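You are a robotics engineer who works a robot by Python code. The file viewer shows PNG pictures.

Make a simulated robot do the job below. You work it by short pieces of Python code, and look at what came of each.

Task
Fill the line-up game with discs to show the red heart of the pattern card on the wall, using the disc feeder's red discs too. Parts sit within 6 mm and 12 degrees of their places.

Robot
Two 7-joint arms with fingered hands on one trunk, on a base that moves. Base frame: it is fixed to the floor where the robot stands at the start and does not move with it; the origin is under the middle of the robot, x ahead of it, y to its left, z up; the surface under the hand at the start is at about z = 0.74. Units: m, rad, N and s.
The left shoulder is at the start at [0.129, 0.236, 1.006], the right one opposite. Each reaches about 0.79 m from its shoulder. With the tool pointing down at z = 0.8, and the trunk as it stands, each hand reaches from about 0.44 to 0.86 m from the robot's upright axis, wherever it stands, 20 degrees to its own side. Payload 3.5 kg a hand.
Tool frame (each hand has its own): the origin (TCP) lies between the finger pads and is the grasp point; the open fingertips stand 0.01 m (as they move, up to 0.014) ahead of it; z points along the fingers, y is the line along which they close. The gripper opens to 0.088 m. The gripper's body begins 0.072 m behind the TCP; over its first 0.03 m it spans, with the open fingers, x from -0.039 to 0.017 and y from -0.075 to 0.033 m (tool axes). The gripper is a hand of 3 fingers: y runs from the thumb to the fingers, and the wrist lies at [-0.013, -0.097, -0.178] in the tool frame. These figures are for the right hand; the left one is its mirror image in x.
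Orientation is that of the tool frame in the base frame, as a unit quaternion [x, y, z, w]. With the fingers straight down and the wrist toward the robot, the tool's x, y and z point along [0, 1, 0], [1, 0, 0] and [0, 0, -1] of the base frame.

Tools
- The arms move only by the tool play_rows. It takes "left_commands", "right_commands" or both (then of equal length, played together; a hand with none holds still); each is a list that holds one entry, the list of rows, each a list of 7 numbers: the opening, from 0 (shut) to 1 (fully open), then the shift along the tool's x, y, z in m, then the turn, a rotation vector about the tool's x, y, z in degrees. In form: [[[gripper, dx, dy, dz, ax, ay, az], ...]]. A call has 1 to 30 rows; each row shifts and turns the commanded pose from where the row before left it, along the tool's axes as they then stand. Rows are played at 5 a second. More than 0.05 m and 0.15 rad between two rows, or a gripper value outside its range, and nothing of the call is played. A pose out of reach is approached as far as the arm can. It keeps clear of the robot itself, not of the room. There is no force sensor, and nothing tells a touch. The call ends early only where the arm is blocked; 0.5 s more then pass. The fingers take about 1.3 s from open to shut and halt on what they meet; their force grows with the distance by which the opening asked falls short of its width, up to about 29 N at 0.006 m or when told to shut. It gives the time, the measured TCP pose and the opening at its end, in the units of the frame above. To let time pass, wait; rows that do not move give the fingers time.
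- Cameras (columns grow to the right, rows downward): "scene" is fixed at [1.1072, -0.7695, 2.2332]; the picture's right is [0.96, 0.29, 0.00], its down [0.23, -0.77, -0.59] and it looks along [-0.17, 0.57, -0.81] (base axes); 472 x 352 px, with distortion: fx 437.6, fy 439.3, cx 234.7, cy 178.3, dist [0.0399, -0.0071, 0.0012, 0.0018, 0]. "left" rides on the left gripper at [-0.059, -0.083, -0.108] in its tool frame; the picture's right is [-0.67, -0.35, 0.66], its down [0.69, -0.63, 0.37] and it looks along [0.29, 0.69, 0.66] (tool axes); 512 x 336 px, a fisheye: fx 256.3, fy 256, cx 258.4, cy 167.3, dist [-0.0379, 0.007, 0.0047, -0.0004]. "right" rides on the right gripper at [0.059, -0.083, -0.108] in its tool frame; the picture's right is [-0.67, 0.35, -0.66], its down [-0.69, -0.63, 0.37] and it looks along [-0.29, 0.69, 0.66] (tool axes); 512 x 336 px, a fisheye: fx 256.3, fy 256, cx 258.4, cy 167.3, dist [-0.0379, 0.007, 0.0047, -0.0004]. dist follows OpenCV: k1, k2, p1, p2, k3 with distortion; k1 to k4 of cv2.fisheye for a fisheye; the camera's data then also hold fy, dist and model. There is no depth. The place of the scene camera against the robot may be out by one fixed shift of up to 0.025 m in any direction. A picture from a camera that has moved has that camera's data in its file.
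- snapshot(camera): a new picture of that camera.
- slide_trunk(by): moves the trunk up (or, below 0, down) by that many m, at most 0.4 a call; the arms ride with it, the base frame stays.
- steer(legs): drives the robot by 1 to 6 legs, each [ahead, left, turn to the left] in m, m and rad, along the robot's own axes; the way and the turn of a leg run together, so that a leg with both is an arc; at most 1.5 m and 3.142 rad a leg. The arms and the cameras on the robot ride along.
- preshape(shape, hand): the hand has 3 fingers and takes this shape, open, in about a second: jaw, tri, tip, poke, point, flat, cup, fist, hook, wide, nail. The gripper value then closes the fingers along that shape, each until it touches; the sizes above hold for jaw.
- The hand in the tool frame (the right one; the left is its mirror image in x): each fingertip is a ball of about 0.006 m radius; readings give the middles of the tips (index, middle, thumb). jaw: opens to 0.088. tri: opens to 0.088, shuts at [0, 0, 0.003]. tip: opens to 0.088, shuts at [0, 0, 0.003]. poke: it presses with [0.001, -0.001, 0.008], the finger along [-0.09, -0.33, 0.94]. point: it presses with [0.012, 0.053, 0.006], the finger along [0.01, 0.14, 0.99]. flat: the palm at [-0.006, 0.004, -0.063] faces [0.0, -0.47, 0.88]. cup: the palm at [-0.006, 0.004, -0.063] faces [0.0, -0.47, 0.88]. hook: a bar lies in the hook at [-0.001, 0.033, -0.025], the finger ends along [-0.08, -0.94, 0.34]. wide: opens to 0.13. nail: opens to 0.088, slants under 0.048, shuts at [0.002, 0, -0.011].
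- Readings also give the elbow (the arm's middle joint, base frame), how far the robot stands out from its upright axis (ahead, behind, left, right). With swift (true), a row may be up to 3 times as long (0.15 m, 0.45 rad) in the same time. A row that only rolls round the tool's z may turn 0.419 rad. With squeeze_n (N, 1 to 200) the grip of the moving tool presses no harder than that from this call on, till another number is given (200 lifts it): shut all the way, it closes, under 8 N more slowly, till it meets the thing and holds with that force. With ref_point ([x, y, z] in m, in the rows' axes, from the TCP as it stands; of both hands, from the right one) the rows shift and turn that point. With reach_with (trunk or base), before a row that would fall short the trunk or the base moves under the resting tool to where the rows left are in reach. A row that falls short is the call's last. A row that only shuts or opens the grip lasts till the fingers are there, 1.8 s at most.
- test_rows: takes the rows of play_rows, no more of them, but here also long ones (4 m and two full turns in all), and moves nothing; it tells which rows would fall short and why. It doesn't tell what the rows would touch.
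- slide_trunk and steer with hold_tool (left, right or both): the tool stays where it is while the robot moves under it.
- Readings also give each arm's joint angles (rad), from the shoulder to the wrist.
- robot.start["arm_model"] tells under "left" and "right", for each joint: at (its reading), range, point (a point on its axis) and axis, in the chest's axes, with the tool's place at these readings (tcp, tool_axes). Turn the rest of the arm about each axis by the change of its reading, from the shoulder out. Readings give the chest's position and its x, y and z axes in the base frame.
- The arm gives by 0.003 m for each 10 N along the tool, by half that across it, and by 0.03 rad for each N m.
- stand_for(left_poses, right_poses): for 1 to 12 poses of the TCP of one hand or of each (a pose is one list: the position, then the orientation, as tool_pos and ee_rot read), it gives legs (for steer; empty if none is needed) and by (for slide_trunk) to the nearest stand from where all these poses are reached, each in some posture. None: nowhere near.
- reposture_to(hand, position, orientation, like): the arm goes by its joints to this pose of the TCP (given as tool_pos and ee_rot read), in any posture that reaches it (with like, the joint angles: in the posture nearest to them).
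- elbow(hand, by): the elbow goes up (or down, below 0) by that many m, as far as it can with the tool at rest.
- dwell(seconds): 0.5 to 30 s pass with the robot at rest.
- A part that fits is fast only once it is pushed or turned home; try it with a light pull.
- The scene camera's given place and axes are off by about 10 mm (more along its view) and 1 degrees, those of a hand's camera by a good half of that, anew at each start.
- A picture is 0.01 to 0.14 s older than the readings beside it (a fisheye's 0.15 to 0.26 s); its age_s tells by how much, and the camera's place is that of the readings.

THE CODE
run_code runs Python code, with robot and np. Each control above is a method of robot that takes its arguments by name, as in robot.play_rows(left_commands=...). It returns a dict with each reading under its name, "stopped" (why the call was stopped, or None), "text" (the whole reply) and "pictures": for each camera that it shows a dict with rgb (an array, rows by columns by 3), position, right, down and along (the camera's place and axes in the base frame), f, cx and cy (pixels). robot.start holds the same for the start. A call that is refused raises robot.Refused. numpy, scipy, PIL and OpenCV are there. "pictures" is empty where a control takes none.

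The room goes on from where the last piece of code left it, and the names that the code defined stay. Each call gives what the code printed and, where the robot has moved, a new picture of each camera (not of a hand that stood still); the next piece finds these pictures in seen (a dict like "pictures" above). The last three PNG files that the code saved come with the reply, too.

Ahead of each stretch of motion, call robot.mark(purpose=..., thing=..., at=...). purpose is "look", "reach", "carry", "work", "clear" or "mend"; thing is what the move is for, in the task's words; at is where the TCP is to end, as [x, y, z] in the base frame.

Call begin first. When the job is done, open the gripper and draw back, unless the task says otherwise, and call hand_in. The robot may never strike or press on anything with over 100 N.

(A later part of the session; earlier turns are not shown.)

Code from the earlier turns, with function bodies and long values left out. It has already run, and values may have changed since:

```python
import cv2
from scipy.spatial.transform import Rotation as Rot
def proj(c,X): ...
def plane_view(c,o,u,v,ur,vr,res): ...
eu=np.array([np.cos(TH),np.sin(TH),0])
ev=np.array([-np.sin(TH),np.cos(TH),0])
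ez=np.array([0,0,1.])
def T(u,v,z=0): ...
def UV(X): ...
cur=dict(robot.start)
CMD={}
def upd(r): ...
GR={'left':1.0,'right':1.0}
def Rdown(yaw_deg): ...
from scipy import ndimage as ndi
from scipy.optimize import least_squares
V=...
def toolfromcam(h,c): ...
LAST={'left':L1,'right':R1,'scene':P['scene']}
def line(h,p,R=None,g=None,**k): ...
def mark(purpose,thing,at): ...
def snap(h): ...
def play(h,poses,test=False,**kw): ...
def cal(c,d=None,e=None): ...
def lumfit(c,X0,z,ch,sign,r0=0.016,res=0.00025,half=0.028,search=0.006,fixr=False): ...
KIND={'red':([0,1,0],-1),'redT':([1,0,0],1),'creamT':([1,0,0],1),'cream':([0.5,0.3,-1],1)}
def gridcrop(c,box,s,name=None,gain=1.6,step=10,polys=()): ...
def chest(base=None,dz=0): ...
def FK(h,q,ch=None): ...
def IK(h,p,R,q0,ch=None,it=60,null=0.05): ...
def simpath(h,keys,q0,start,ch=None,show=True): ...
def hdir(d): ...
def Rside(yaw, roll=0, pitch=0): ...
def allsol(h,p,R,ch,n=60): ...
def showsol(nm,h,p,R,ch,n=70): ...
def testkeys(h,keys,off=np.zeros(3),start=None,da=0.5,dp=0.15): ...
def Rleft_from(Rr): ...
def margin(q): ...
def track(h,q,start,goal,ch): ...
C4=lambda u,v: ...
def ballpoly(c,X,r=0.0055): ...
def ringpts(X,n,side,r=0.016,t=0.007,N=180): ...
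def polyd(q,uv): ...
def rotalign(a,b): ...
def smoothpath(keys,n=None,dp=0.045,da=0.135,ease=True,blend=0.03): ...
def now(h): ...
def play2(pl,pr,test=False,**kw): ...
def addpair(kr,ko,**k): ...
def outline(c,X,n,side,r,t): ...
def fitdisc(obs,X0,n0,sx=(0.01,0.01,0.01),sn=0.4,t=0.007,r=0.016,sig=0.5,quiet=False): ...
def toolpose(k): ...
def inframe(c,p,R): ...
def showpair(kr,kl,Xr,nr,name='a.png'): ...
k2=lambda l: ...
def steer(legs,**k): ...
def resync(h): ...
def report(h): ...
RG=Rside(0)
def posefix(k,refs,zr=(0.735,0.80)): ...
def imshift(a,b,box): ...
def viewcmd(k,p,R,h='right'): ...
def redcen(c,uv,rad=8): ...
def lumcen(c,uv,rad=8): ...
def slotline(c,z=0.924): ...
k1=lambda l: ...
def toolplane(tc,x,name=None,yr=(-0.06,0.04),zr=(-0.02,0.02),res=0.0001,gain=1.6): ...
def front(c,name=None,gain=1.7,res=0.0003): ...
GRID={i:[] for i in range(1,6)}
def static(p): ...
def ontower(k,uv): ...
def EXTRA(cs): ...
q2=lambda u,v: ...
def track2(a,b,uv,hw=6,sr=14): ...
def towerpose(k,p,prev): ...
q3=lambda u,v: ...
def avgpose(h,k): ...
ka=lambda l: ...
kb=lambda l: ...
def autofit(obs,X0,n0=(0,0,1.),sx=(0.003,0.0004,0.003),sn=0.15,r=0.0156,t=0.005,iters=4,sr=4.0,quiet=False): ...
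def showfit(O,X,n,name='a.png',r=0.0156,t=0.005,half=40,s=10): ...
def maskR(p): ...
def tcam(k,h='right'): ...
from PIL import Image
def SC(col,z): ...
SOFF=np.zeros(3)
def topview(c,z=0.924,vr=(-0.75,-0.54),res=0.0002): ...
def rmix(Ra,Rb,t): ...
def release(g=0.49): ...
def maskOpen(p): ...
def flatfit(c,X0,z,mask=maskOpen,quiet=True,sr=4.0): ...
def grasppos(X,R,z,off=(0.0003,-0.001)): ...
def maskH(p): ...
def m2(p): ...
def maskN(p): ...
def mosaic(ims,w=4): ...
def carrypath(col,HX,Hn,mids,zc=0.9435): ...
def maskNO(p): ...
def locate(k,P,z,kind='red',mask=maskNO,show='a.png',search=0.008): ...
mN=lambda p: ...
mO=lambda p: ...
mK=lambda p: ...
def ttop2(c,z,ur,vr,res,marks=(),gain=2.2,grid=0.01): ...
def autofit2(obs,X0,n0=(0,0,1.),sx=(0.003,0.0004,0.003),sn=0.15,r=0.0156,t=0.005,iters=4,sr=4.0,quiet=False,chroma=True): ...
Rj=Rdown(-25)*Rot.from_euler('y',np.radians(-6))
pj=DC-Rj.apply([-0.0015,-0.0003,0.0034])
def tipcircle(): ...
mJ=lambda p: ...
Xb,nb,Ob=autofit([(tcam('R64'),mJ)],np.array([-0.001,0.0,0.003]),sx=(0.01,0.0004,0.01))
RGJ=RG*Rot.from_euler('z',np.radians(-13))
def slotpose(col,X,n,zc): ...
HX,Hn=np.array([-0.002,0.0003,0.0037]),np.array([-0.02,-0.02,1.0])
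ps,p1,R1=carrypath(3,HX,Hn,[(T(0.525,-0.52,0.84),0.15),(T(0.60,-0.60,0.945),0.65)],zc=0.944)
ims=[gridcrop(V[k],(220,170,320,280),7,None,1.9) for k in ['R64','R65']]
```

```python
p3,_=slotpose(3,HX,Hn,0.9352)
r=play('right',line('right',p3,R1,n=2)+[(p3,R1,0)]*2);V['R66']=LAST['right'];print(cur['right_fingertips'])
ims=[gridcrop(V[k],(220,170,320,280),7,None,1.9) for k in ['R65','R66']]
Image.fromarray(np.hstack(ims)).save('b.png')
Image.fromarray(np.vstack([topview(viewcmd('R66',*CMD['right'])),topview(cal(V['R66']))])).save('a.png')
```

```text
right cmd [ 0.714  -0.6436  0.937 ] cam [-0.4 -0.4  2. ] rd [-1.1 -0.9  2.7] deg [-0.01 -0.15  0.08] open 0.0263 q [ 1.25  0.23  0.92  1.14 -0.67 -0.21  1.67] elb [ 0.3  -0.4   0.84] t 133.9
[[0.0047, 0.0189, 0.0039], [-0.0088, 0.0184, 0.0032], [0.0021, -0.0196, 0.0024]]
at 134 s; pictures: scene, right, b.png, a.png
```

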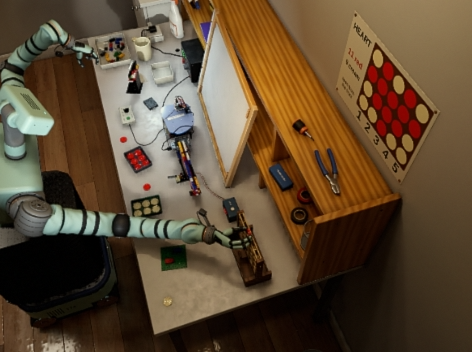

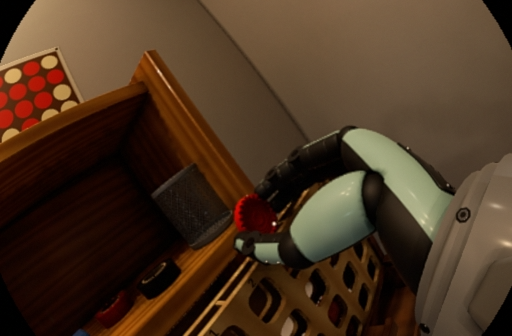

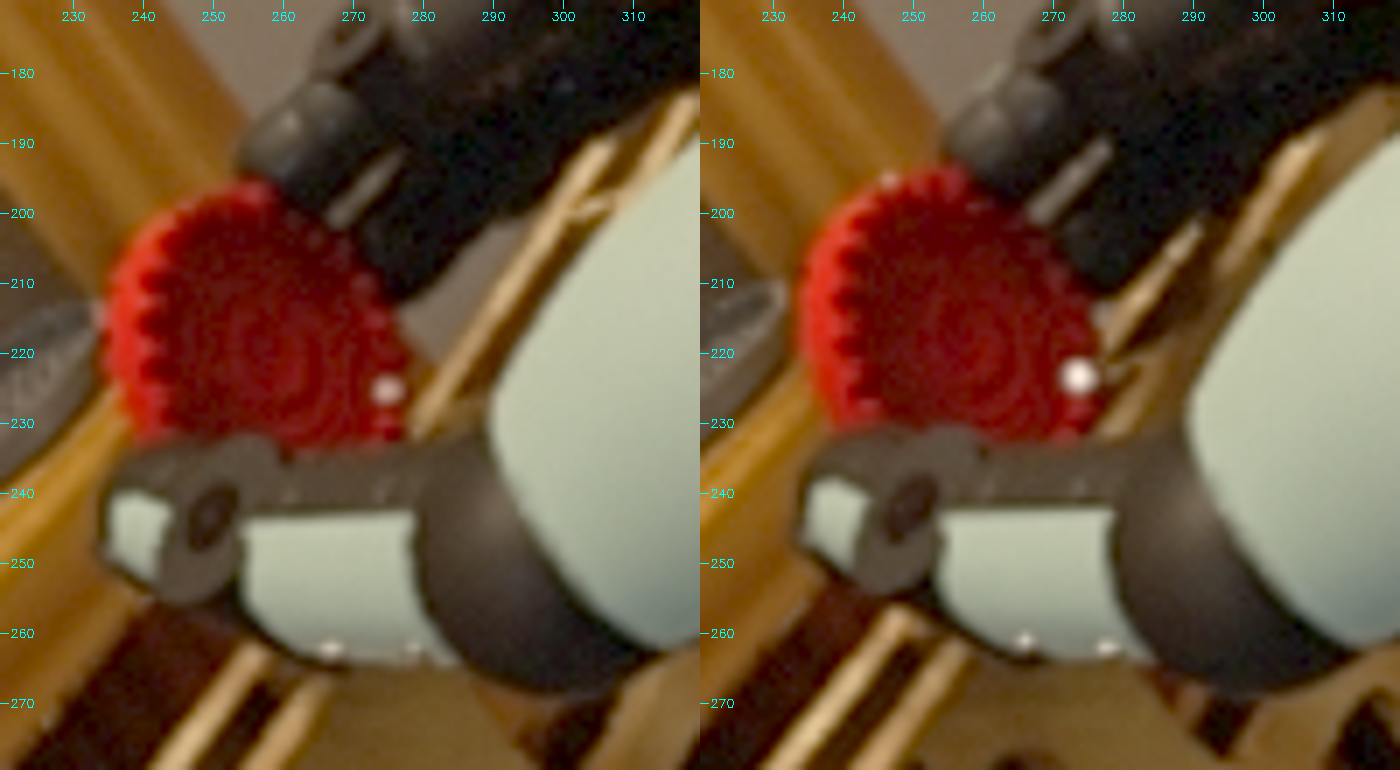

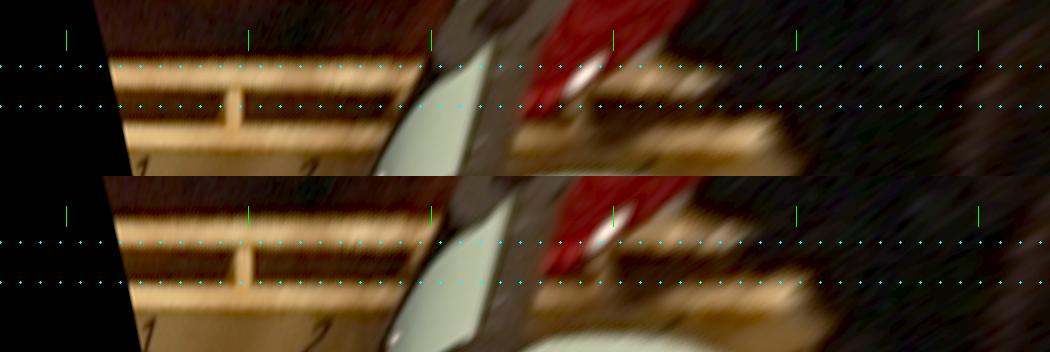

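```python
def frontv(c,u=0.7085,res=0.0003,vr=(-0.72,-0.55),zr=(0.80,0.935),gain=2.0):
    im=plane_view(c,T(u,0,0),-ev,-ez,(-vr[1],-vr[0]),(-zr[1],-zr[0]),res);im=np.clip(255*(im/255.)**(1/gain),0,255).astype(np.uint8).copy()
    for z in np.arange(0.924,zr[0],-0.02):
        for v in np.arange(-0.5714,vr[0],-0.01825): cv2.circle(im,(int(round((vr[1]-v)/res)),int(round((zr[1]-z)/res))),1,(0,255,255),-1)
    return im
ks=['R12','R30','R33','R46','R65','R66']
Image.fromarray(mosaic([frontv(cal(V[k]),res=0.00034) for k in ks],3)).save('a.png')
Image.fromarray(mosaic([frontv(cal(V[k]),res=0.00034,vr=(-0.75,-0.54),zr=(0.78,0.935)) for k in ['R11','R61','R62','R64']],2)).save('b.png')
```

```text
at 134 s; pictures: a.png, b.png
```

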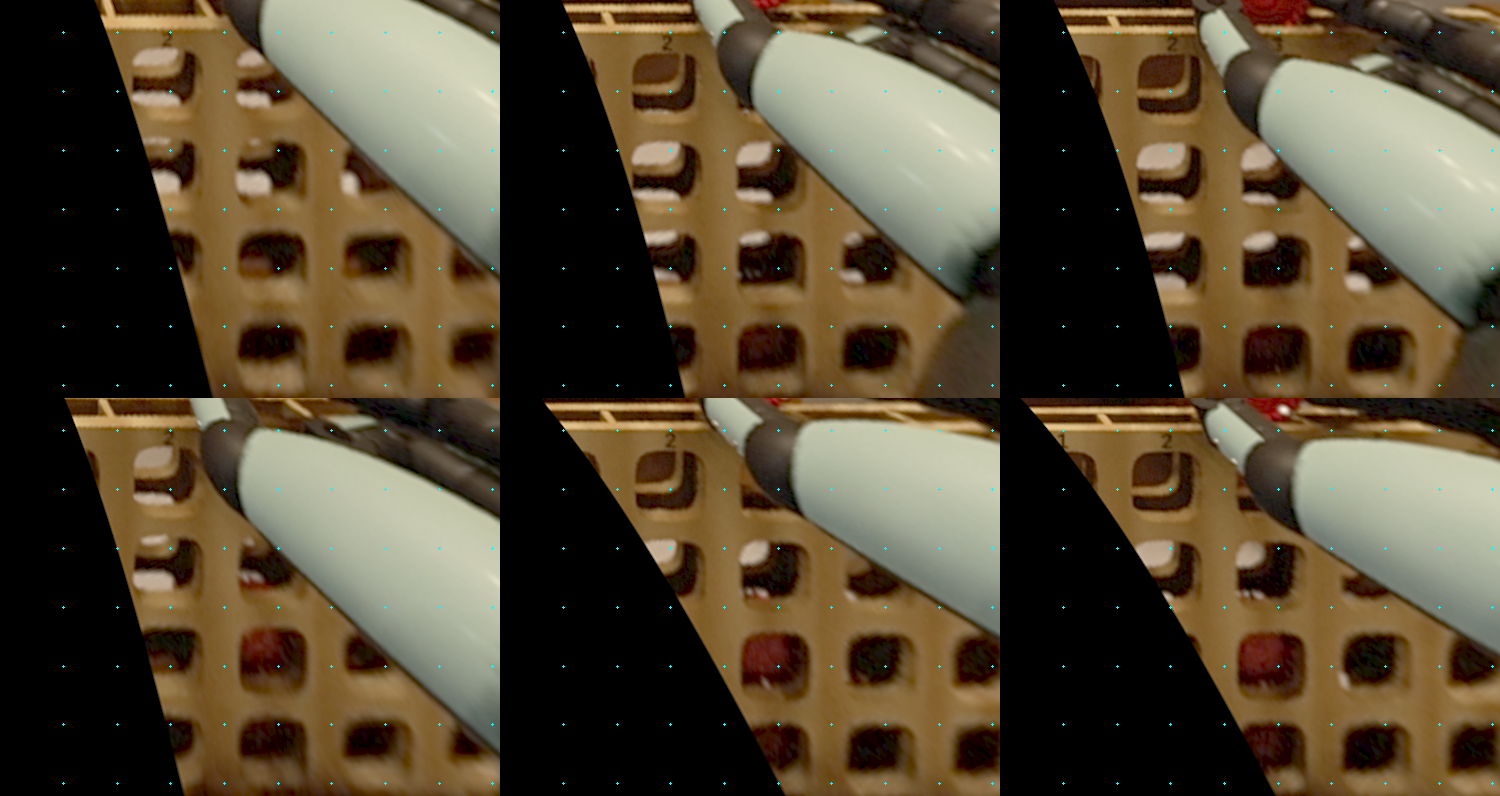

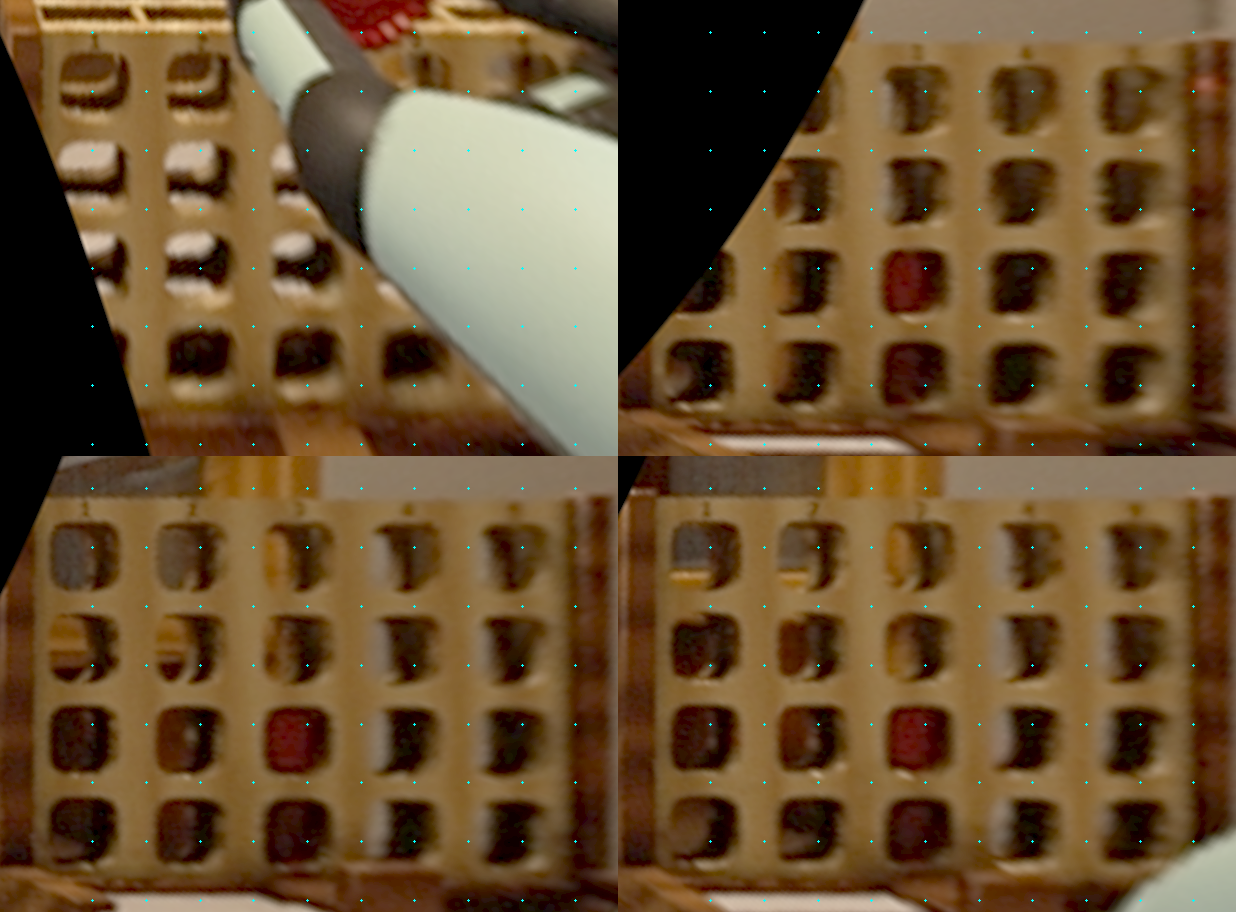

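```python
from matplotlib.path import Path as MPath if False else None
```

```text
Traceback (most recent call last):
  File "code143", line 1
    from matplotlib.path import Path as MPath if False else None
                                              ^^
SyntaxError: invalid syntax
at 134 s; pictures: none, as the robot has not moved
```

```python
HM=np.zeros((336,512),np.uint8)
cv2.fillPoly(HM,[np.array([(228,185),(262,168),(300,140),(350,120),(400,135),(512,150),(512,336),(408,336),(425,262),(378,243),(335,267),(297,275),(262,273),(229,258)],np.int32)],1)
yy_,xx_=np.mgrid[:336,:512];HM[np.hypot(xx_-258.4,yy_-167.3)>275]=1;HM[-4:]=1;HM[:4]=1
# model: uc (slot centre), zt, v0 (col 3), yaw, half spacing of strips, front face offset, pv, pz, h0, w
GM=dict(uc=0.7178,zt=0.924,v0=-0.6444,yaw=0.004,hs=0.0062,ff=0.0084,pv=0.0365,pz=0.0312,h0=0.0075,w=0.0112)
GK=list(GM);GS=dict(uc=.003,zt=.003,v0=.003,yaw=.02,hs=.001,ff=.0004,pv=.001,pz=.002,h0=.003,w=.003)
def gpt(m,du,dv,dz): return np.outer(m['uc']+du+m['yaw']*dv,eu)+np.outer(m['v0']+dv-m['yaw']*du,ev)+np.outer(m['zt']+dz,ez)
FE=[]
for sgn in(-1,1):
    for i in range(1,6):
        for o in(-.011,-.004,.004,.011): FE.append(('strip',sgn,i,o))
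for i in range(1,5): FE+=[('div',0,i,o) for o in(-.001,.001)]
for i in range(1,6):
    for j in range(4):
        for o in(-.003,.003): FE+=[('wt',j,i,o),('wl',j,i,o)]
def fepts(m):
    A=[];D=[]
    for ty,j,i,o in FE:
        vc=-m['pv']*(i-3)
        if ty=='strip': A.append((j*m['hs'],vc+o,0));D.append(ev)
        elif ty=='div': A.append((o,vc-m['pv']/2,0));D.append(eu)
        elif ty=='wt': A.append((-m['ff'],vc+o,-m['h0']-m['pz']*j));D.append(ev)
        else: A.append((-m['ff'],vc+m['w'],-m['h0']-m['pz']*j-0.0112+o));D.append(ez)
    A=np.array(A);return gpt(m,A[:,0],A[:,1],A[:,2]),np.array(D)
def movecam(c,e):
    o=dict(c);Rr=Rot.from_rotvec(e[3:]);piv=c['piv'];o['position']=Rr.apply(c['position']-piv)+piv+e[:3]
    for a in('right','down','along'): o[a]=Rr.apply(c[a])
    return o
def gmeas(c,m,sr=3.0):
    P,D=fepts(m);q=proj(c,P);t=proj(c,P+D*1e-3)-q;t/=np.linalg.norm(t,axis=1)[:,None];nn=np.c_[t[:,1],-t[:,0]]
    img=c['rgb'].astype(float);lum=img@[.4,.5,.1];k=np.arange(-sr-2,sr+2.01,0.25);out=[]
    for idx,(f,p,n_,t_) in enumerate(zip(FE,q,nn,t)):
        ends=np.round([p+n_*3,p-n_*3]).astype(int)
        if (ends<0).any() or (ends[:,0]>511).any() or (ends[:,1]>335).any() or HM[ends[:,1],ends[:,0]].any(): continue
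        if f[0] in('strip','div'):
            pr=np.mean([ndi.map_coordinates(lum,[p[1]+o*t_[1]+k*n_[1],p[0]+o*t_[0]+k*n_[0]],order=1) for o in((-1.5,0,1.5) if f[0]=='strip' else (0,))],0)
            g=ndi.gaussian_filter1d(pr,3);i=(g*np.exp(-.5*(k/(2.5*sr))**2)).argmax()
            if g[i]-g.min()<30 or abs(k[i])>sr+.5: continue
            lo=i;hi=i;th=0.72*g[i]
            while lo>0 and pr[lo]>th: lo-=1
            while hi<len(k)-1 and pr[hi]>th: hi+=1
            if lo==0 or hi==len(k)-1: continue
            out.append((idx,p+n_*(k[lo]+k[hi])/2,n_))
        else:
            pr=np.mean([np.stack([ndi.map_coordinates(img[...,ch],[p[1]+o*t_[1]+k*n_[1],p[0]+o*t_[0]+k*n_[0]],order=1) for ch in range(3)],1) for o in(-1.5,0,1.5)],0)
            # sign: from the face into the window
            s=np.sign((proj(c,P[idx]+(-ez if f[0]=='wt' else -ev)*1e-3)[0]-p)@n_)
            if s<0: pr=pr[::-1]
            g=np.linalg.norm(pr[6:]-pr[:-6],axis=1);kk=k[3:-3]
            pk=[i for i in range(1,len(g)-1) if g[i]>=g[i-1] and g[i]>=g[i+1] and g[i]>max(14,0.4*g.max())]
            if not pk: continue
            i=pk[0];w=np.clip(g-0.7*g[i],0,None)*(np.abs(kk-kk[i])<0.9);out.append((idx,p+s*n_*(w@kk)/w.sum(),n_))
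    return out
def gfit(cams,m,free,sp=0.0008,sa=0.002,iters=3,sr=3.0):
    m=dict(m);m0=dict(m);E=np.zeros((len(cams),6))
    for it in range(iters):
        M=[gmeas(movecam(c,e),m,sr if it==0 else 2.5) for c,e in zip(cams,E)]
        M=[(np.array([o[0] for o in a]),np.array([o[1] for o in a]),np.array([o[2] for o in a])) for a in M]
        def f(x):
            mm=dict(m0);mm.update({k:m0[k]+x[i]*GS[k] for i,k in enumerate(free)});P,_=fepts(mm);ee=x[len(free):].reshape(-1,6)*np.r_[[sp]*3,[sa]*3]
            return np.r_[np.concatenate([((proj(movecam(c,e),P[a[0]])-a[1])*a[2]).sum(1)/0.4 for c,e,a in zip(cams,ee,M)]),x]
        x0=np.zeros(len(free)+E.size) if it==0 else s.x
        s=least_squares(f,x0,loss='soft_l1',f_scale=1.5)
        m.update({k:m0[k]+s.x[i]*GS[k] for i,k in enumerate(free)});E=s.x[len(free):].reshape(-1,6)*np.r_[[sp]*3,[sa]*3]
    sd=np.sqrt(np.diag(np.linalg.inv(s.jac.T@s.jac)))
    return m,E,[len(a[0]) for a in M],np.median(np.abs(s.fun[:-len(s.x)]))*0.4,sd
def gcam(k):
    c=cal(V[k]);c['piv']=toolfromcam('right',V[k])[0];return c
ks=['R12','R30','R33','R46','R53','R65','R66']
cams=[gcam(k) for k in ks]
m,E,N,med,sd=gfit(cams,GM,GK,iters=4)
print({k:round(v,4) for k,v in m.items()},N,med,np.round(sd[:len(GK)]*np.array([GS[k] for k in GK])*1000,2))
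for k,e,c in zip(ks,E,cams): print(k,np.round(UV(e[:3])*1000,1),np.round(np.degrees(UV(e[3:])),2),'tool',np.round(UV(c['piv']+e[:3]),4))
def gshow(c,m,box=(200,170,400,336),s=4):
    im=gridcrop(c,box,s,None,1.9,step=0);P,_=fepts(m)
    for p in proj(c,P): cv2.circle(im,tuple(int(v) for v in (p+.5-box[:2])*s),1,(0,255,255),-1)
    for _,p,_ in gmeas(c,m,2.5): cv2.circle(im,tuple(int(v) for v in (p+.5-box[:2])*s),2,(255,0,255),1)
    return im
Image.fromarray(np.hstack([gshow(movecam(cams[i],E[i]),m) for i in (2,6)])).save('a.png')
```

```text
{'uc': np.float64(0.7189), 'zt': np.float64(0.923), 'v0': np.float64(-0.6446), 'yaw': np.float64(0.0059), 'hs': np.float64(0.0065), 'ff': np.float64(0.0083), 'pv': np.float64(0.0362), 'pz': np.float64(0.0312), 'h0': np.float64(0.0073), 'w': np.float64(0.0118)} [38, 34, 36, 34, 32, 44, 39] 0.11727108907530287 [1.31 0.89 1.12 2.03 0.09 0.31 0.44 0.38 0.26 0.2 ]
R12 [-0.1 -0.3 -0.1] [-0.07  0.    0.08] tool [ 0.72   -0.6466  0.9633]
R30 [-0.1 -0.8  0.1] [0.06 0.03 0.02] tool [ 0.7163 -0.645   0.9432]
R33 [-0.1  0.9  0.3] [0.03 0.02 0.  ] tool [ 0.7164 -0.6454  0.9336]
R46 [-0.1  0.2 -0.4] [ 0.02 -0.01 -0.02] tool [ 0.724  -0.6448  0.9417]
R53 [-0.7  0.7  0.7] [ 0.01  0.04 -0.02] tool [ 0.7252 -0.6439  0.9395]
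R65 [ 0.7  0.2 -0.5] [-0.02 -0.01 -0.01] tool [ 0.7153 -0.6444  0.9446]
R66 [ 0.1 -0.8 -0. ] [ 0.   -0.01 -0.05] tool [ 0.7136 -0.6448  0.939 ]
at 134 s; pictures: a.png
```

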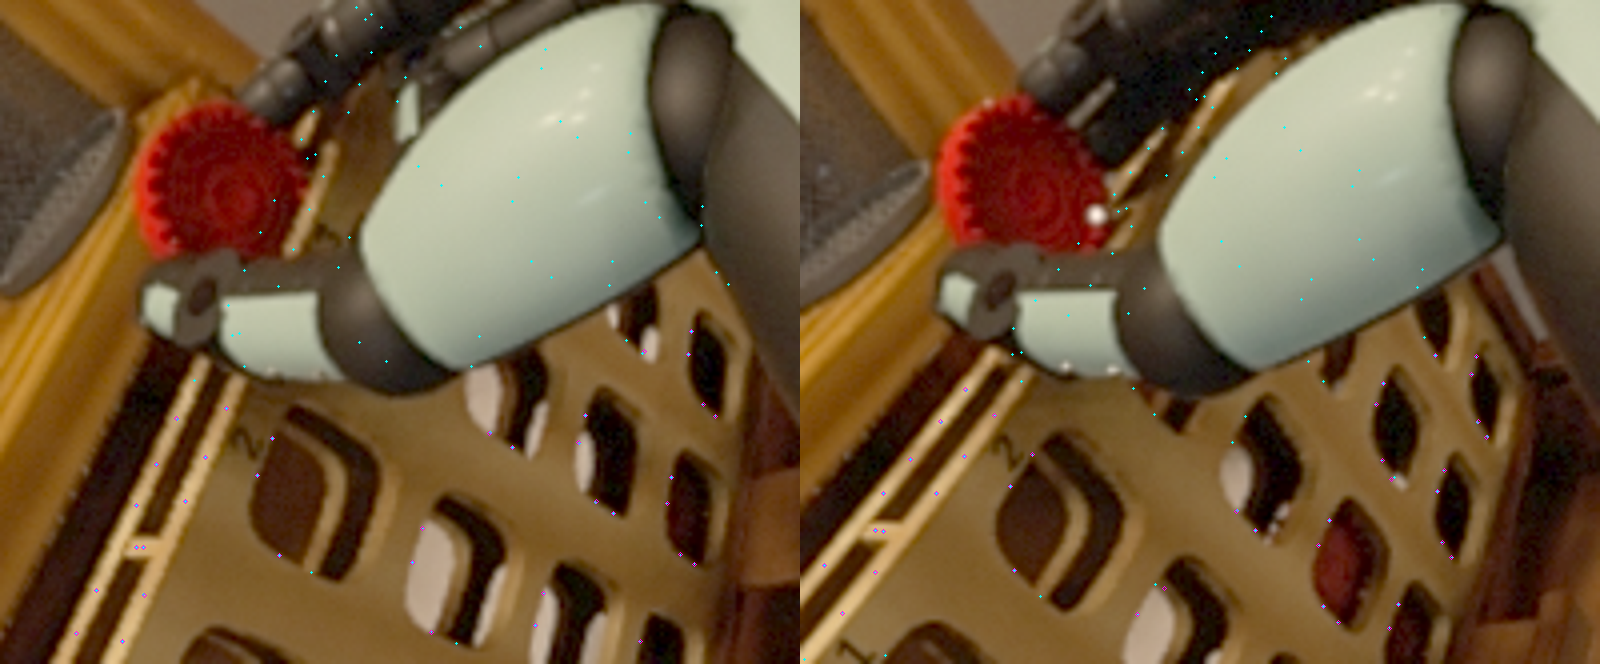

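```python
GM=m
def gloc(k,show=None):
    c=gcam(k);mm,E,N,med,sd=gfit([c],GM,[],iters=3,sp=0.0012)
    p,R=toolfromcam('right',V[k]);p=p+E[0,:3];R=Rot.from_rotvec(E[0,3:])*R
    print(k,'tool in game frame',np.round(UV(p),4),'corr',np.round(UV(E[0,:3])*1000,1),N,round(med,2))
    if show: Image.fromarray(gshow(movecam(c,E[0]),GM)).save(show)
    return p,R
p4=p3+T(0.0015,0,0.002)
r=play('right',[(p3+T(0.0005,0,0.002),R1,0),(p4,R1,0),(p4,R1,0),(p4,R1,0)]);V['R67']=LAST['right'];print(cur['right_fingertips'])
gloc('R67')
ims=[gridcrop(V[k],(225,180,305,260),6,None,1.9) for k in ['R65','R66','R67']]
Image.fromarray(np.hstack(ims)).save('b.png')
```

```text
right cmd [ 0.7155 -0.6436  0.939 ] cam [0.9 0.7 0.7] rd [-1.  -0.1  0.6] deg [ 0.01 -0.08  0.12] open 0.0261 q [ 1.25  0.23  0.92  1.14 -0.67 -0.21  1.67] elb [ 0.3  -0.4   0.83] t 134.8
[[0.0047, 0.0176, 0.004], [-0.0088, 0.0184, 0.0032], [0.0002, -0.0195, 0.002]]
R67 tool in game frame [ 0.7152 -0.6444  0.9396] corr [-1.2 -1.5 -0. ] [40] 0.1
at 135 s; pictures: scene, b.png
```

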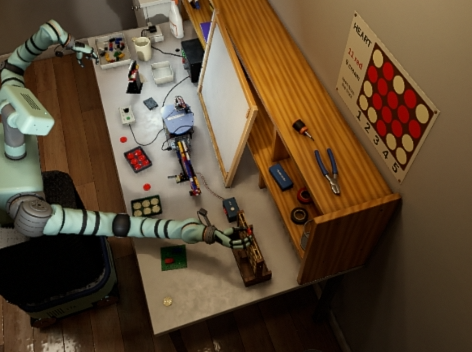

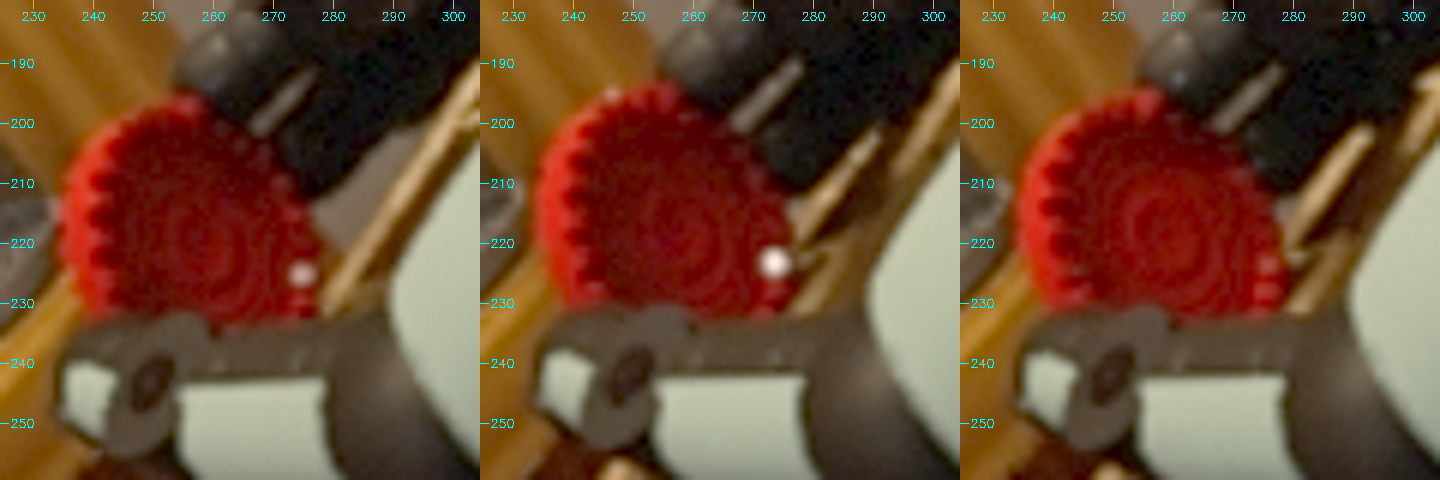

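```python
p5=p4+T(0.0008,0,0.004)
mark('mend','red disc caught on the slot rim: lift and re-aim',p5)
r=play('right',[(p4+T(0,0,0.003),R1,0),(p5,R1,0),(p5,R1,0),(p5,R1,0)]);V['R68']=LAST['right'];print(cur['right_fingertips'],tipcircle())
gloc('R68')
ims=[]
for k in ['R64','R65','R66','R67','R68']:
    Xb,nb,Ob=autofit([(tcam(k),mJ)],np.array([-0.002,0.0003,0.0037]),sx=(0.01,0.0002,0.01),sr=2.5)
    ims.append(showfit(Ob,Xb,nb,None,s=7,half=32))
Image.fromarray(mosaic(ims,3)).save('b.png')
```

```text
right cmd [ 0.7163 -0.6436  0.943 ] cam [-1.7 -1.6 -1.6] rd [0.8 0.1 0.3] deg [0.1  0.15 0.1 ] open 0.0236 q [ 1.26  0.23  0.92  1.14 -0.66 -0.22  1.67] elb [ 0.3  -0.4   0.84] t 135.7
[[0.0046, 0.0168, 0.0039], [-0.0082, 0.0184, 0.0027], [-0.0013, -0.0212, 0.0032]] (array([-0.0041622 , -0.00129758]), np.float64(0.020107175378035663))
R68 tool in game frame [ 0.7167 -0.6448  0.9416] corr [2.1 0.4 0.2] [41] 0.1
disc [-1.9  0.3  3.6] n [ 0.005 -0.022  1.   ] rms px 0.39 sd [0.2 0.2 0.3] [0.8 1.9]
disc [-2.8  0.3  4.2] n [-0.1   -0.084  0.991] rms px 0.67 sd [0.2 0.2 0.3] [1.1 2.2]
disc [-1.1  0.3  3.6] n [-0.064 -0.154  0.986] rms px 0.66 sd [0.2 0.2 0.3] [1.1 1.7]
disc [-1.8  0.3  3. ] n [-0.156 -0.131  0.979] rms px 0.55 sd [0.2 0.2 0.3] [1.  2.1]
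disc [-3.2  0.3  4. ] n [-0.095 -0.049  0.994] rms px 0.59 sd [0.2 0.2 0.3] [1.2 2.8]
at 136 s; pictures: scene, b.png
```

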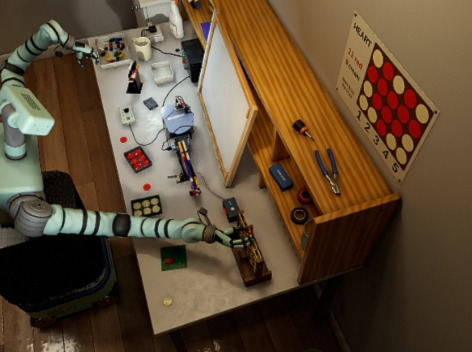

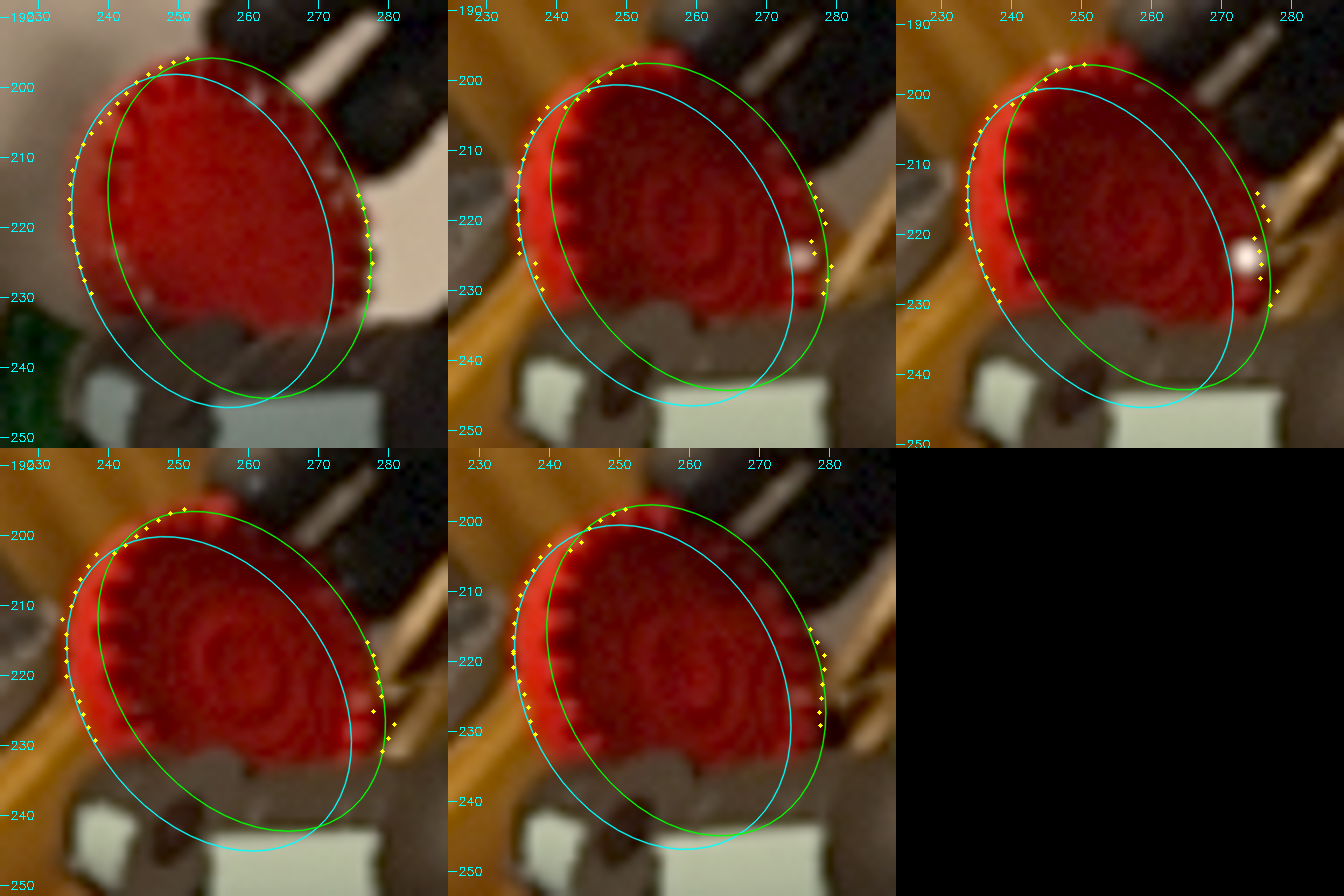

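```python
def bottomfit(k,y0,z0,mask,pose=None):
    Xb,nb,Ob=autofit([(tcam(k),mask)],np.array([-0.0015,y0,z0]),sx=(0.01,0.0002,0.01),sr=2.5,quiet=True)
    p,R=pose or gloc(k)
    N=R.apply(nb);d=-ez+N*N[2];d/=np.linalg.norm(d);C=p+R.apply(Xb)
    print('   ',k,'X',np.round(Xb*1000,1),'n',np.round(nb,3),'centre',np.round(UV(C),4),'bottom',np.round(UV(C+0.0156*d),4))
for k,y0,z0,mk in (('R12',-0.0007,0.001,mJ),('R14',-0.0007,0.001,mJ),('R30',-0.0007,0.002,mJ),('R65',0.0003,0.0037,mJ),('R68',0.0003,0.0037,mJ)): bottomfit(k,y0,z0,mk)
```

```text
R12 tool in game frame [ 0.72   -0.6465  0.9633] corr [-0.1 -0.3 -0.1] [38] 0.2
    R12 X [-0.8 -0.7 -0.2] n [-0.033 -0.096  0.995] centre [ 0.7198 -0.6458  0.9625] bottom [ 0.7193 -0.6459  0.9469]
R14 tool in game frame [ 0.718  -0.6462  0.94  ] corr [ 0.6  0.5 -1. ] [33] 0.11
    R14 X [-2.5 -0.7  1.7] n [-0.164 -0.163  0.973] centre [ 0.7198 -0.6455  0.9374] bottom [ 0.7173 -0.6459  0.922 ]
R30 tool in game frame [ 0.7163 -0.6449  0.9432] corr [-0.2 -0.8  0.2] [34] 0.12
    R30 X [ 0.  -0.7  0.2] n [0.225 0.448 0.866] centre [ 0.7165 -0.6443  0.9433] bottom [ 0.721  -0.6467  0.9285]
R65 tool in game frame [ 0.7153 -0.6444  0.9446] corr [ 0.8  0.2 -0.6] [44] 0.09
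    R65 X [-2.8  0.3  4.2] n [-0.101 -0.084  0.991] centre [ 0.7195 -0.6454  0.942 ] bottom [ 0.7181 -0.6455  0.9265]
R68 tool in game frame [ 0.7167 -0.6448  0.9416] corr [2.1 0.4 0.2] [41] 0.1
    R68 X [-3.3  0.4  4.1] n [-0.078 -0.018  0.997] centre [ 0.7209 -0.6459  0.9386] bottom [ 0.7199 -0.6459  0.923 ]
at 136 s; pictures: none, as the robot has not moved
```

```python
p6=p5.copy();p6[2]=0.9372
mark('carry','red disc into column 3',p6)
r=play('right',line('right',p6,R1,n=2)+[(p6,R1,0)]*2);V['R69']=LAST['right'];print(cur['right_fingertips'])
gloc('R69')
ims=[gridcrop(V[k],(225,180,305,260),6,None,1.9) for k in ['R66','R68','R69']]
Image.fromarray(np.hstack(ims)).save('b.png')
```

```text
right cmd [ 0.7163 -0.6436  0.9372] cam [-0.9 -0.9 -0.8] rd [-0.7 -1.3 -0.1] deg [0.02 0.02 0.08] open 0.0253 q [ 1.26  0.22  0.93  1.13 -0.69 -0.2   1.66] elb [ 0.3  -0.4   0.83] t 136.6
[[0.0046, 0.0168, 0.0039], [-0.0082, 0.0184, 0.0027], [0.0001, -0.0204, 0.0018]]
R69 tool in game frame [ 0.7166 -0.6451  0.9367] corr [ 1.1 -0.6  0.3] [38] 0.12
at 137 s; pictures: scene, right, b.png
```

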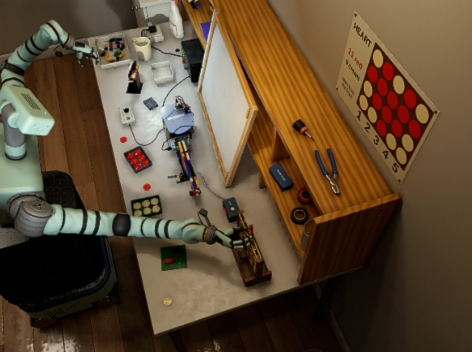

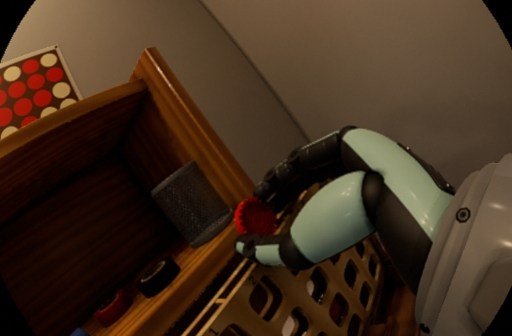

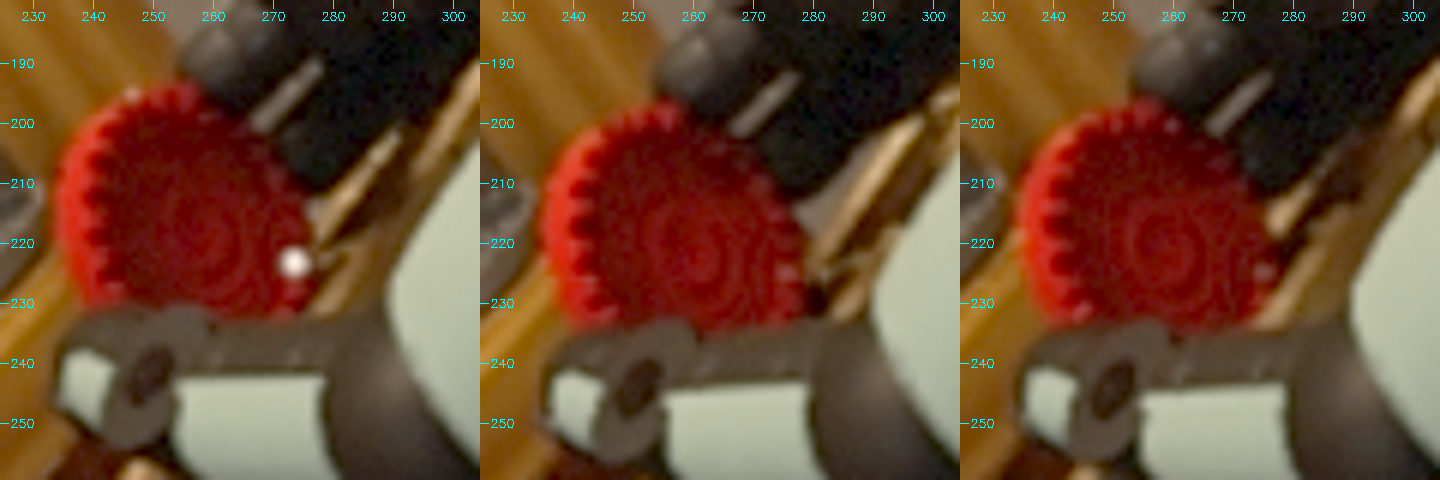

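```python
SOFF[0]=0.0024
def reachpath(P,Rp,g,zh=0.78,mids=None):
    p0,R0,g0=now('right');P=np.array([P[0],P[1],0.])
    a=p0+T(-0.008,0,0.012);b=p0+T(-0.06,0,0.015)
    mids=mids or [((0.35*b+0.65*P)*[1,1,0]+0.88*ez,0.7)]
    keys=[(p0,R0,g0),(a,R0,g0),(b,rmix(R0,Rp,0.15),g0)]+[(m,rmix(R0,Rp,t),g) for m,t in mids]+[(P+(zh+0.03)*ez,Rp,g),(P+zh*ez,Rp,g)]
    ps=smoothpath(keys,blend=0.035);return ps+[ps[-1]]
PA=T(0.392,-0.703,0);Rp=Rdown(-42);GR['right']=0.42
pr=reachpath(PA,Rp,0.46);GR['right']=0.0
print(len(pr),play('right',pr,test=True))
simpath('right',[('k',p,R) for p,R,g in pr[2::3]]+[('dn',PA+0.75*ez,Rp),('corner',T(0.40,-0.59,0.75),Rp)],cur['right_joint angles'],CMD['right'])
```

```text
16 every row is in reach
right fingertips at the last pose, as now bent (base frame): [[0.746, -0.339, 0.776], [0.745, -0.353, 0.777], [0.708, -0.34, 0.778]]
k        [ 0.96  0.4   0.59  1.55  0.02 -0.85  1.55] worst 0.0000 elbow [ 0.25 -0.47  0.79] reach 0.460
k        [ 0.8   0.54  0.61  1.78  0.49 -1.35  1.38] worst 0.0000 elbow [ 0.21 -0.52  0.78] reach 0.416
k        [ 0.71  0.65  0.68  1.88  0.85 -1.81  1.3 ] worst 0.0000 elbow [ 0.18 -0.56  0.79] reach 0.394
k        [ 0.58  0.73  0.71  1.92  1.11 -2.15  1.26] worst 0.0000 elbow [ 0.14 -0.58  0.79] reach 0.385
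k        [ 0.4   0.73  0.67  1.92  1.14 -2.16  1.16] worst 0.0000 elbow [ 0.09 -0.59  0.78] reach 0.384
dn       [ 0.35  0.7   0.64  1.9   1.05 -2.03  1.1 ] worst 0.0000 elbow [ 0.08 -0.58  0.77] reach 0.389
corner   [ 0.42  0.57  0.41  2.16  1.06 -2.35  1.48] worst 0.0000 elbow [ 0.1  -0.55  0.75] reach 0.329
at 137 s; pictures: scene
```

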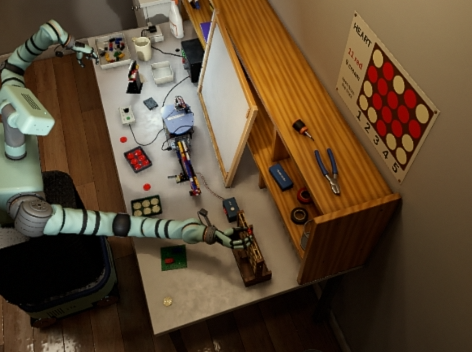

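```python
release(0.42);GRID[3].append('r')
mark('reach','loose cream disc at the near right',PA+0.78*ez)
r=play('right',pr);V['R70']=LAST['right'];print(cur['right_fingertips'])
def maskJO(p): return not(p[1]>238 and p[0]>226) and not(p[0]>255 and p[1]<206)
c2=viewcmd('R70',*CMD['right']);X0,rr,im=lumfit(c2,PA,0.744,*KIND['cream'],fixr=True,search=0.008);print(np.round(UV(X0),4))
X,n,O=autofit2([(c2,maskJO)],np.r_[X0[:2],0.743],sx=(0.006,0.006,0.00005),sn=0.002,sr=3);print(np.round(UV(X),4))
showfit(O,X,n,'a.png',half=35,s=8)
ims=[ttop2(c2,0.7445,(0.36,0.50),(-0.74,-0.50),0.0003),frontv(cal(V['R70']),res=0.00034,vr=(-0.75,-0.54),zr=(0.78,0.9387))]
Image.fromarray(ims[0]).save('b.png');Image.fromarray(ims[1]).save('c.png')
```

```text
right cmd [ 0.392 -0.703  0.78 ] cam [ 1.2 -0.2 -1.7] rd [ 1.2  0.2 -0.5] deg [-0.14 -0.07  0.12] open 0.0403 q [ 0.45  0.67  0.71  1.93  1.1  -2.2   1.11] elb [ 0.1  -0.57  0.77] t 141.7
[[0.0054, 0.0265, 0.0036], [-0.0091, 0.0258, 0.0034], [-0.0009, -0.0272, 0.0023]]
[ 0.3921 -0.7081  0.744 ]
disc [ 729.6 -346.7  743. ] n [-0.001  0.001  1.   ] rms px 0.62 sd [0.1 0.1 0.1] [0.1 0.1]
[ 0.3914 -0.7067  0.743 ]
at 142 s; pictures: scene, right, a.png, b.png, c.png
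```

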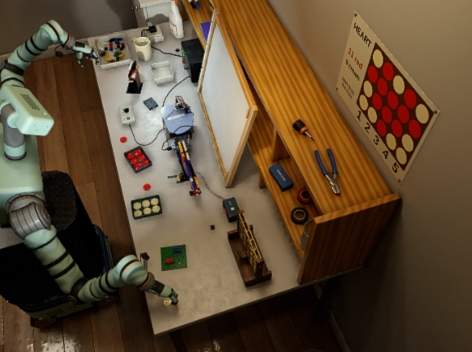

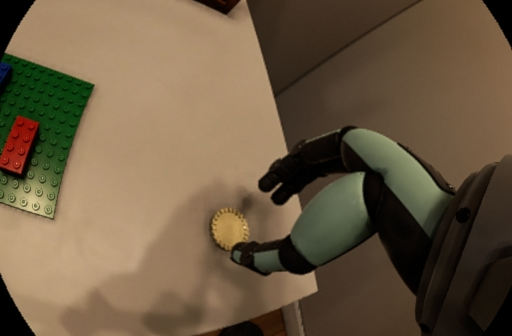

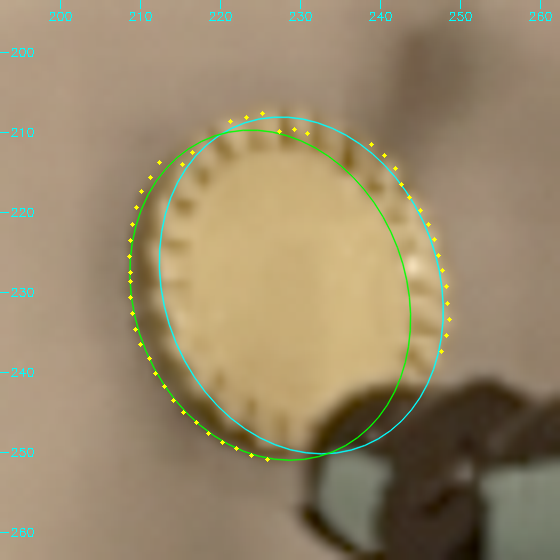

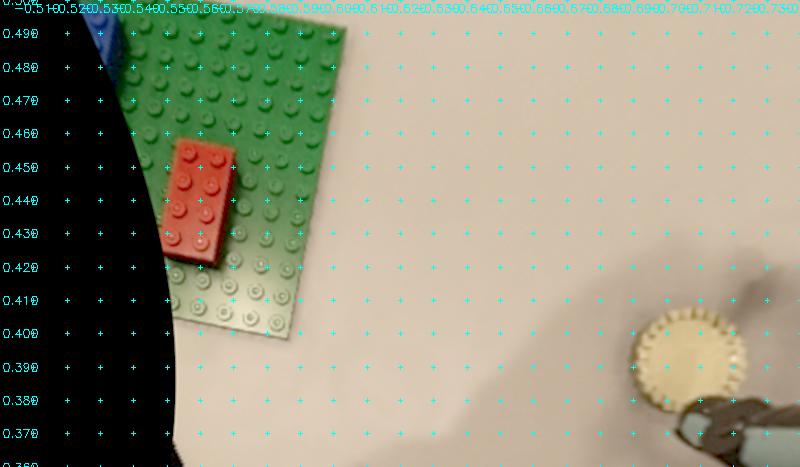

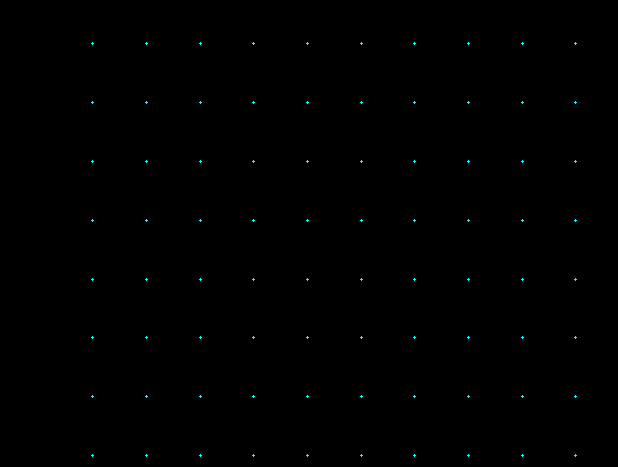

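```python
XA=T(0.3916,-0.7071,0.743)
pg=grasppos(XA,Rp,0.7492,off=(-0.0018,-0.0002))
mark('reach','loose cream disc at the near right',pg)
r=play('right',[(pg+0.016*ez,Rp,0.46),(pg+0.005*ez,Rp,0.46),(pg,Rp,0.46),(pg,Rp,0.46),(pg,Rp,0.0),(pg,Rp,0.0)],squeeze_n=8);V['R71']=LAST['right'];print(cur['right_fingertips'],tipcircle())
mark('carry','cream disc onto the plate corner for a deeper grip',pg+0.018*ez)
r=play('right',[(pg+d*ez,Rp,0.0) for d in (0.003,0.006,0.011,0.018,0.018,0.018)]);V['R72']=LAST['right'];print(cur['right_fingertips'],tipcircle())
ims=[gridcrop(V[k],(210,170,300,265),7,None,1.9) for k in ['R71','R72']]
Image.fromarray(np.hstack(ims)).save('a.png')
```

```text
right cmd [ 0.393  -0.7059  0.7492] cam [ 0.5 -0.5 -0.5] rd [1.  0.4 1.5] deg [-0.09 -0.06  0.08] open 0.0276 q [ 0.4   0.64  0.69  1.9   1.01 -2.06  1.03] elb [ 0.09 -0.57  0.76] t 143.5
[[0.0061, 0.0178, 0.0025], [-0.0092, 0.0187, 0.0046], [-0.0003, -0.023, 0.0032]] (array([-0.00272457, -0.00171771]), np.float64(0.02141994938921973))
right cmd [ 0.393  -0.7059  0.7672] cam [ 1.5  0.3 -0.5] rd [ 0.8  2.4 -0.1] deg [-0.1  -0.11  0.13] open 0.0 q [ 0.43  0.66  0.7   1.91  1.06 -2.14  1.07] elb [ 0.1  -0.57  0.77] t 145.2
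[[0.0045, 0.0058, 0.0042], [-0.0091, 0.0041, 0.0035], [0.0001, -0.0063, 0.0017]] (array([-0.0018381 ,  0.00125476]), np.float64(0.007799400014717104))
at 145 s; pictures: scene, right, a.png
```

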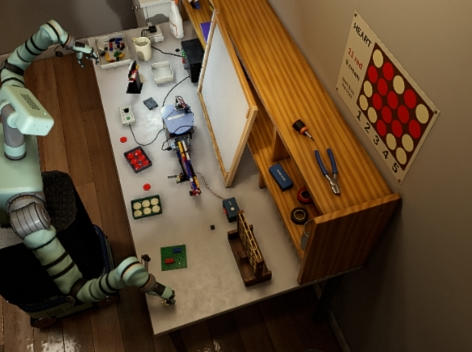

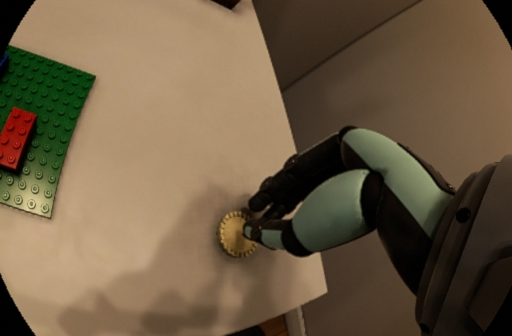

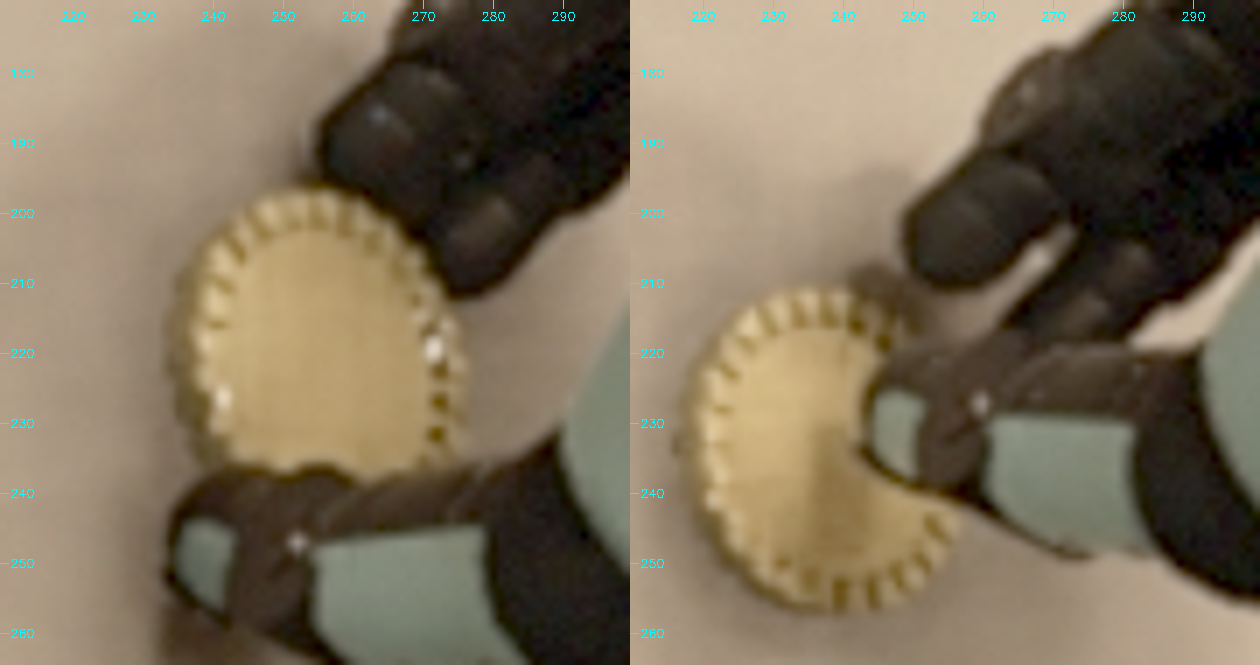

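```python
mark('mend','cream disc that the three-finger pinch missed',pg)
r=robot.preshape(shape='tip',hand='right');upd(r);GR['right']=1.0;V['R73']=snap('right')
c2=viewcmd('R73',*CMD['right']);X0,rr,im=lumfit(c2,XA,0.744,*KIND['cream'],fixr=True,search=0.012);print(np.round(UV(X0),4))
X,n,O=autofit2([(c2,None)],np.r_[X0[:2],0.743],sx=(0.006,0.006,0.00005),sn=0.002,sr=3);print(np.round(UV(X),4))
showfit(O,X,n,'a.png',half=35,s=8)
```

```text
[ 0.3875 -0.7076  0.744 ]
disc [ 725.3 -349.   743. ] n [ 0.002 -0.001  1.   ] rms px 0.77 sd [0.1 0.1 0.1] [0.1 0.1]
[ 0.3865 -0.706   0.743 ]
at 146 s; pictures: scene, right, a.png
```

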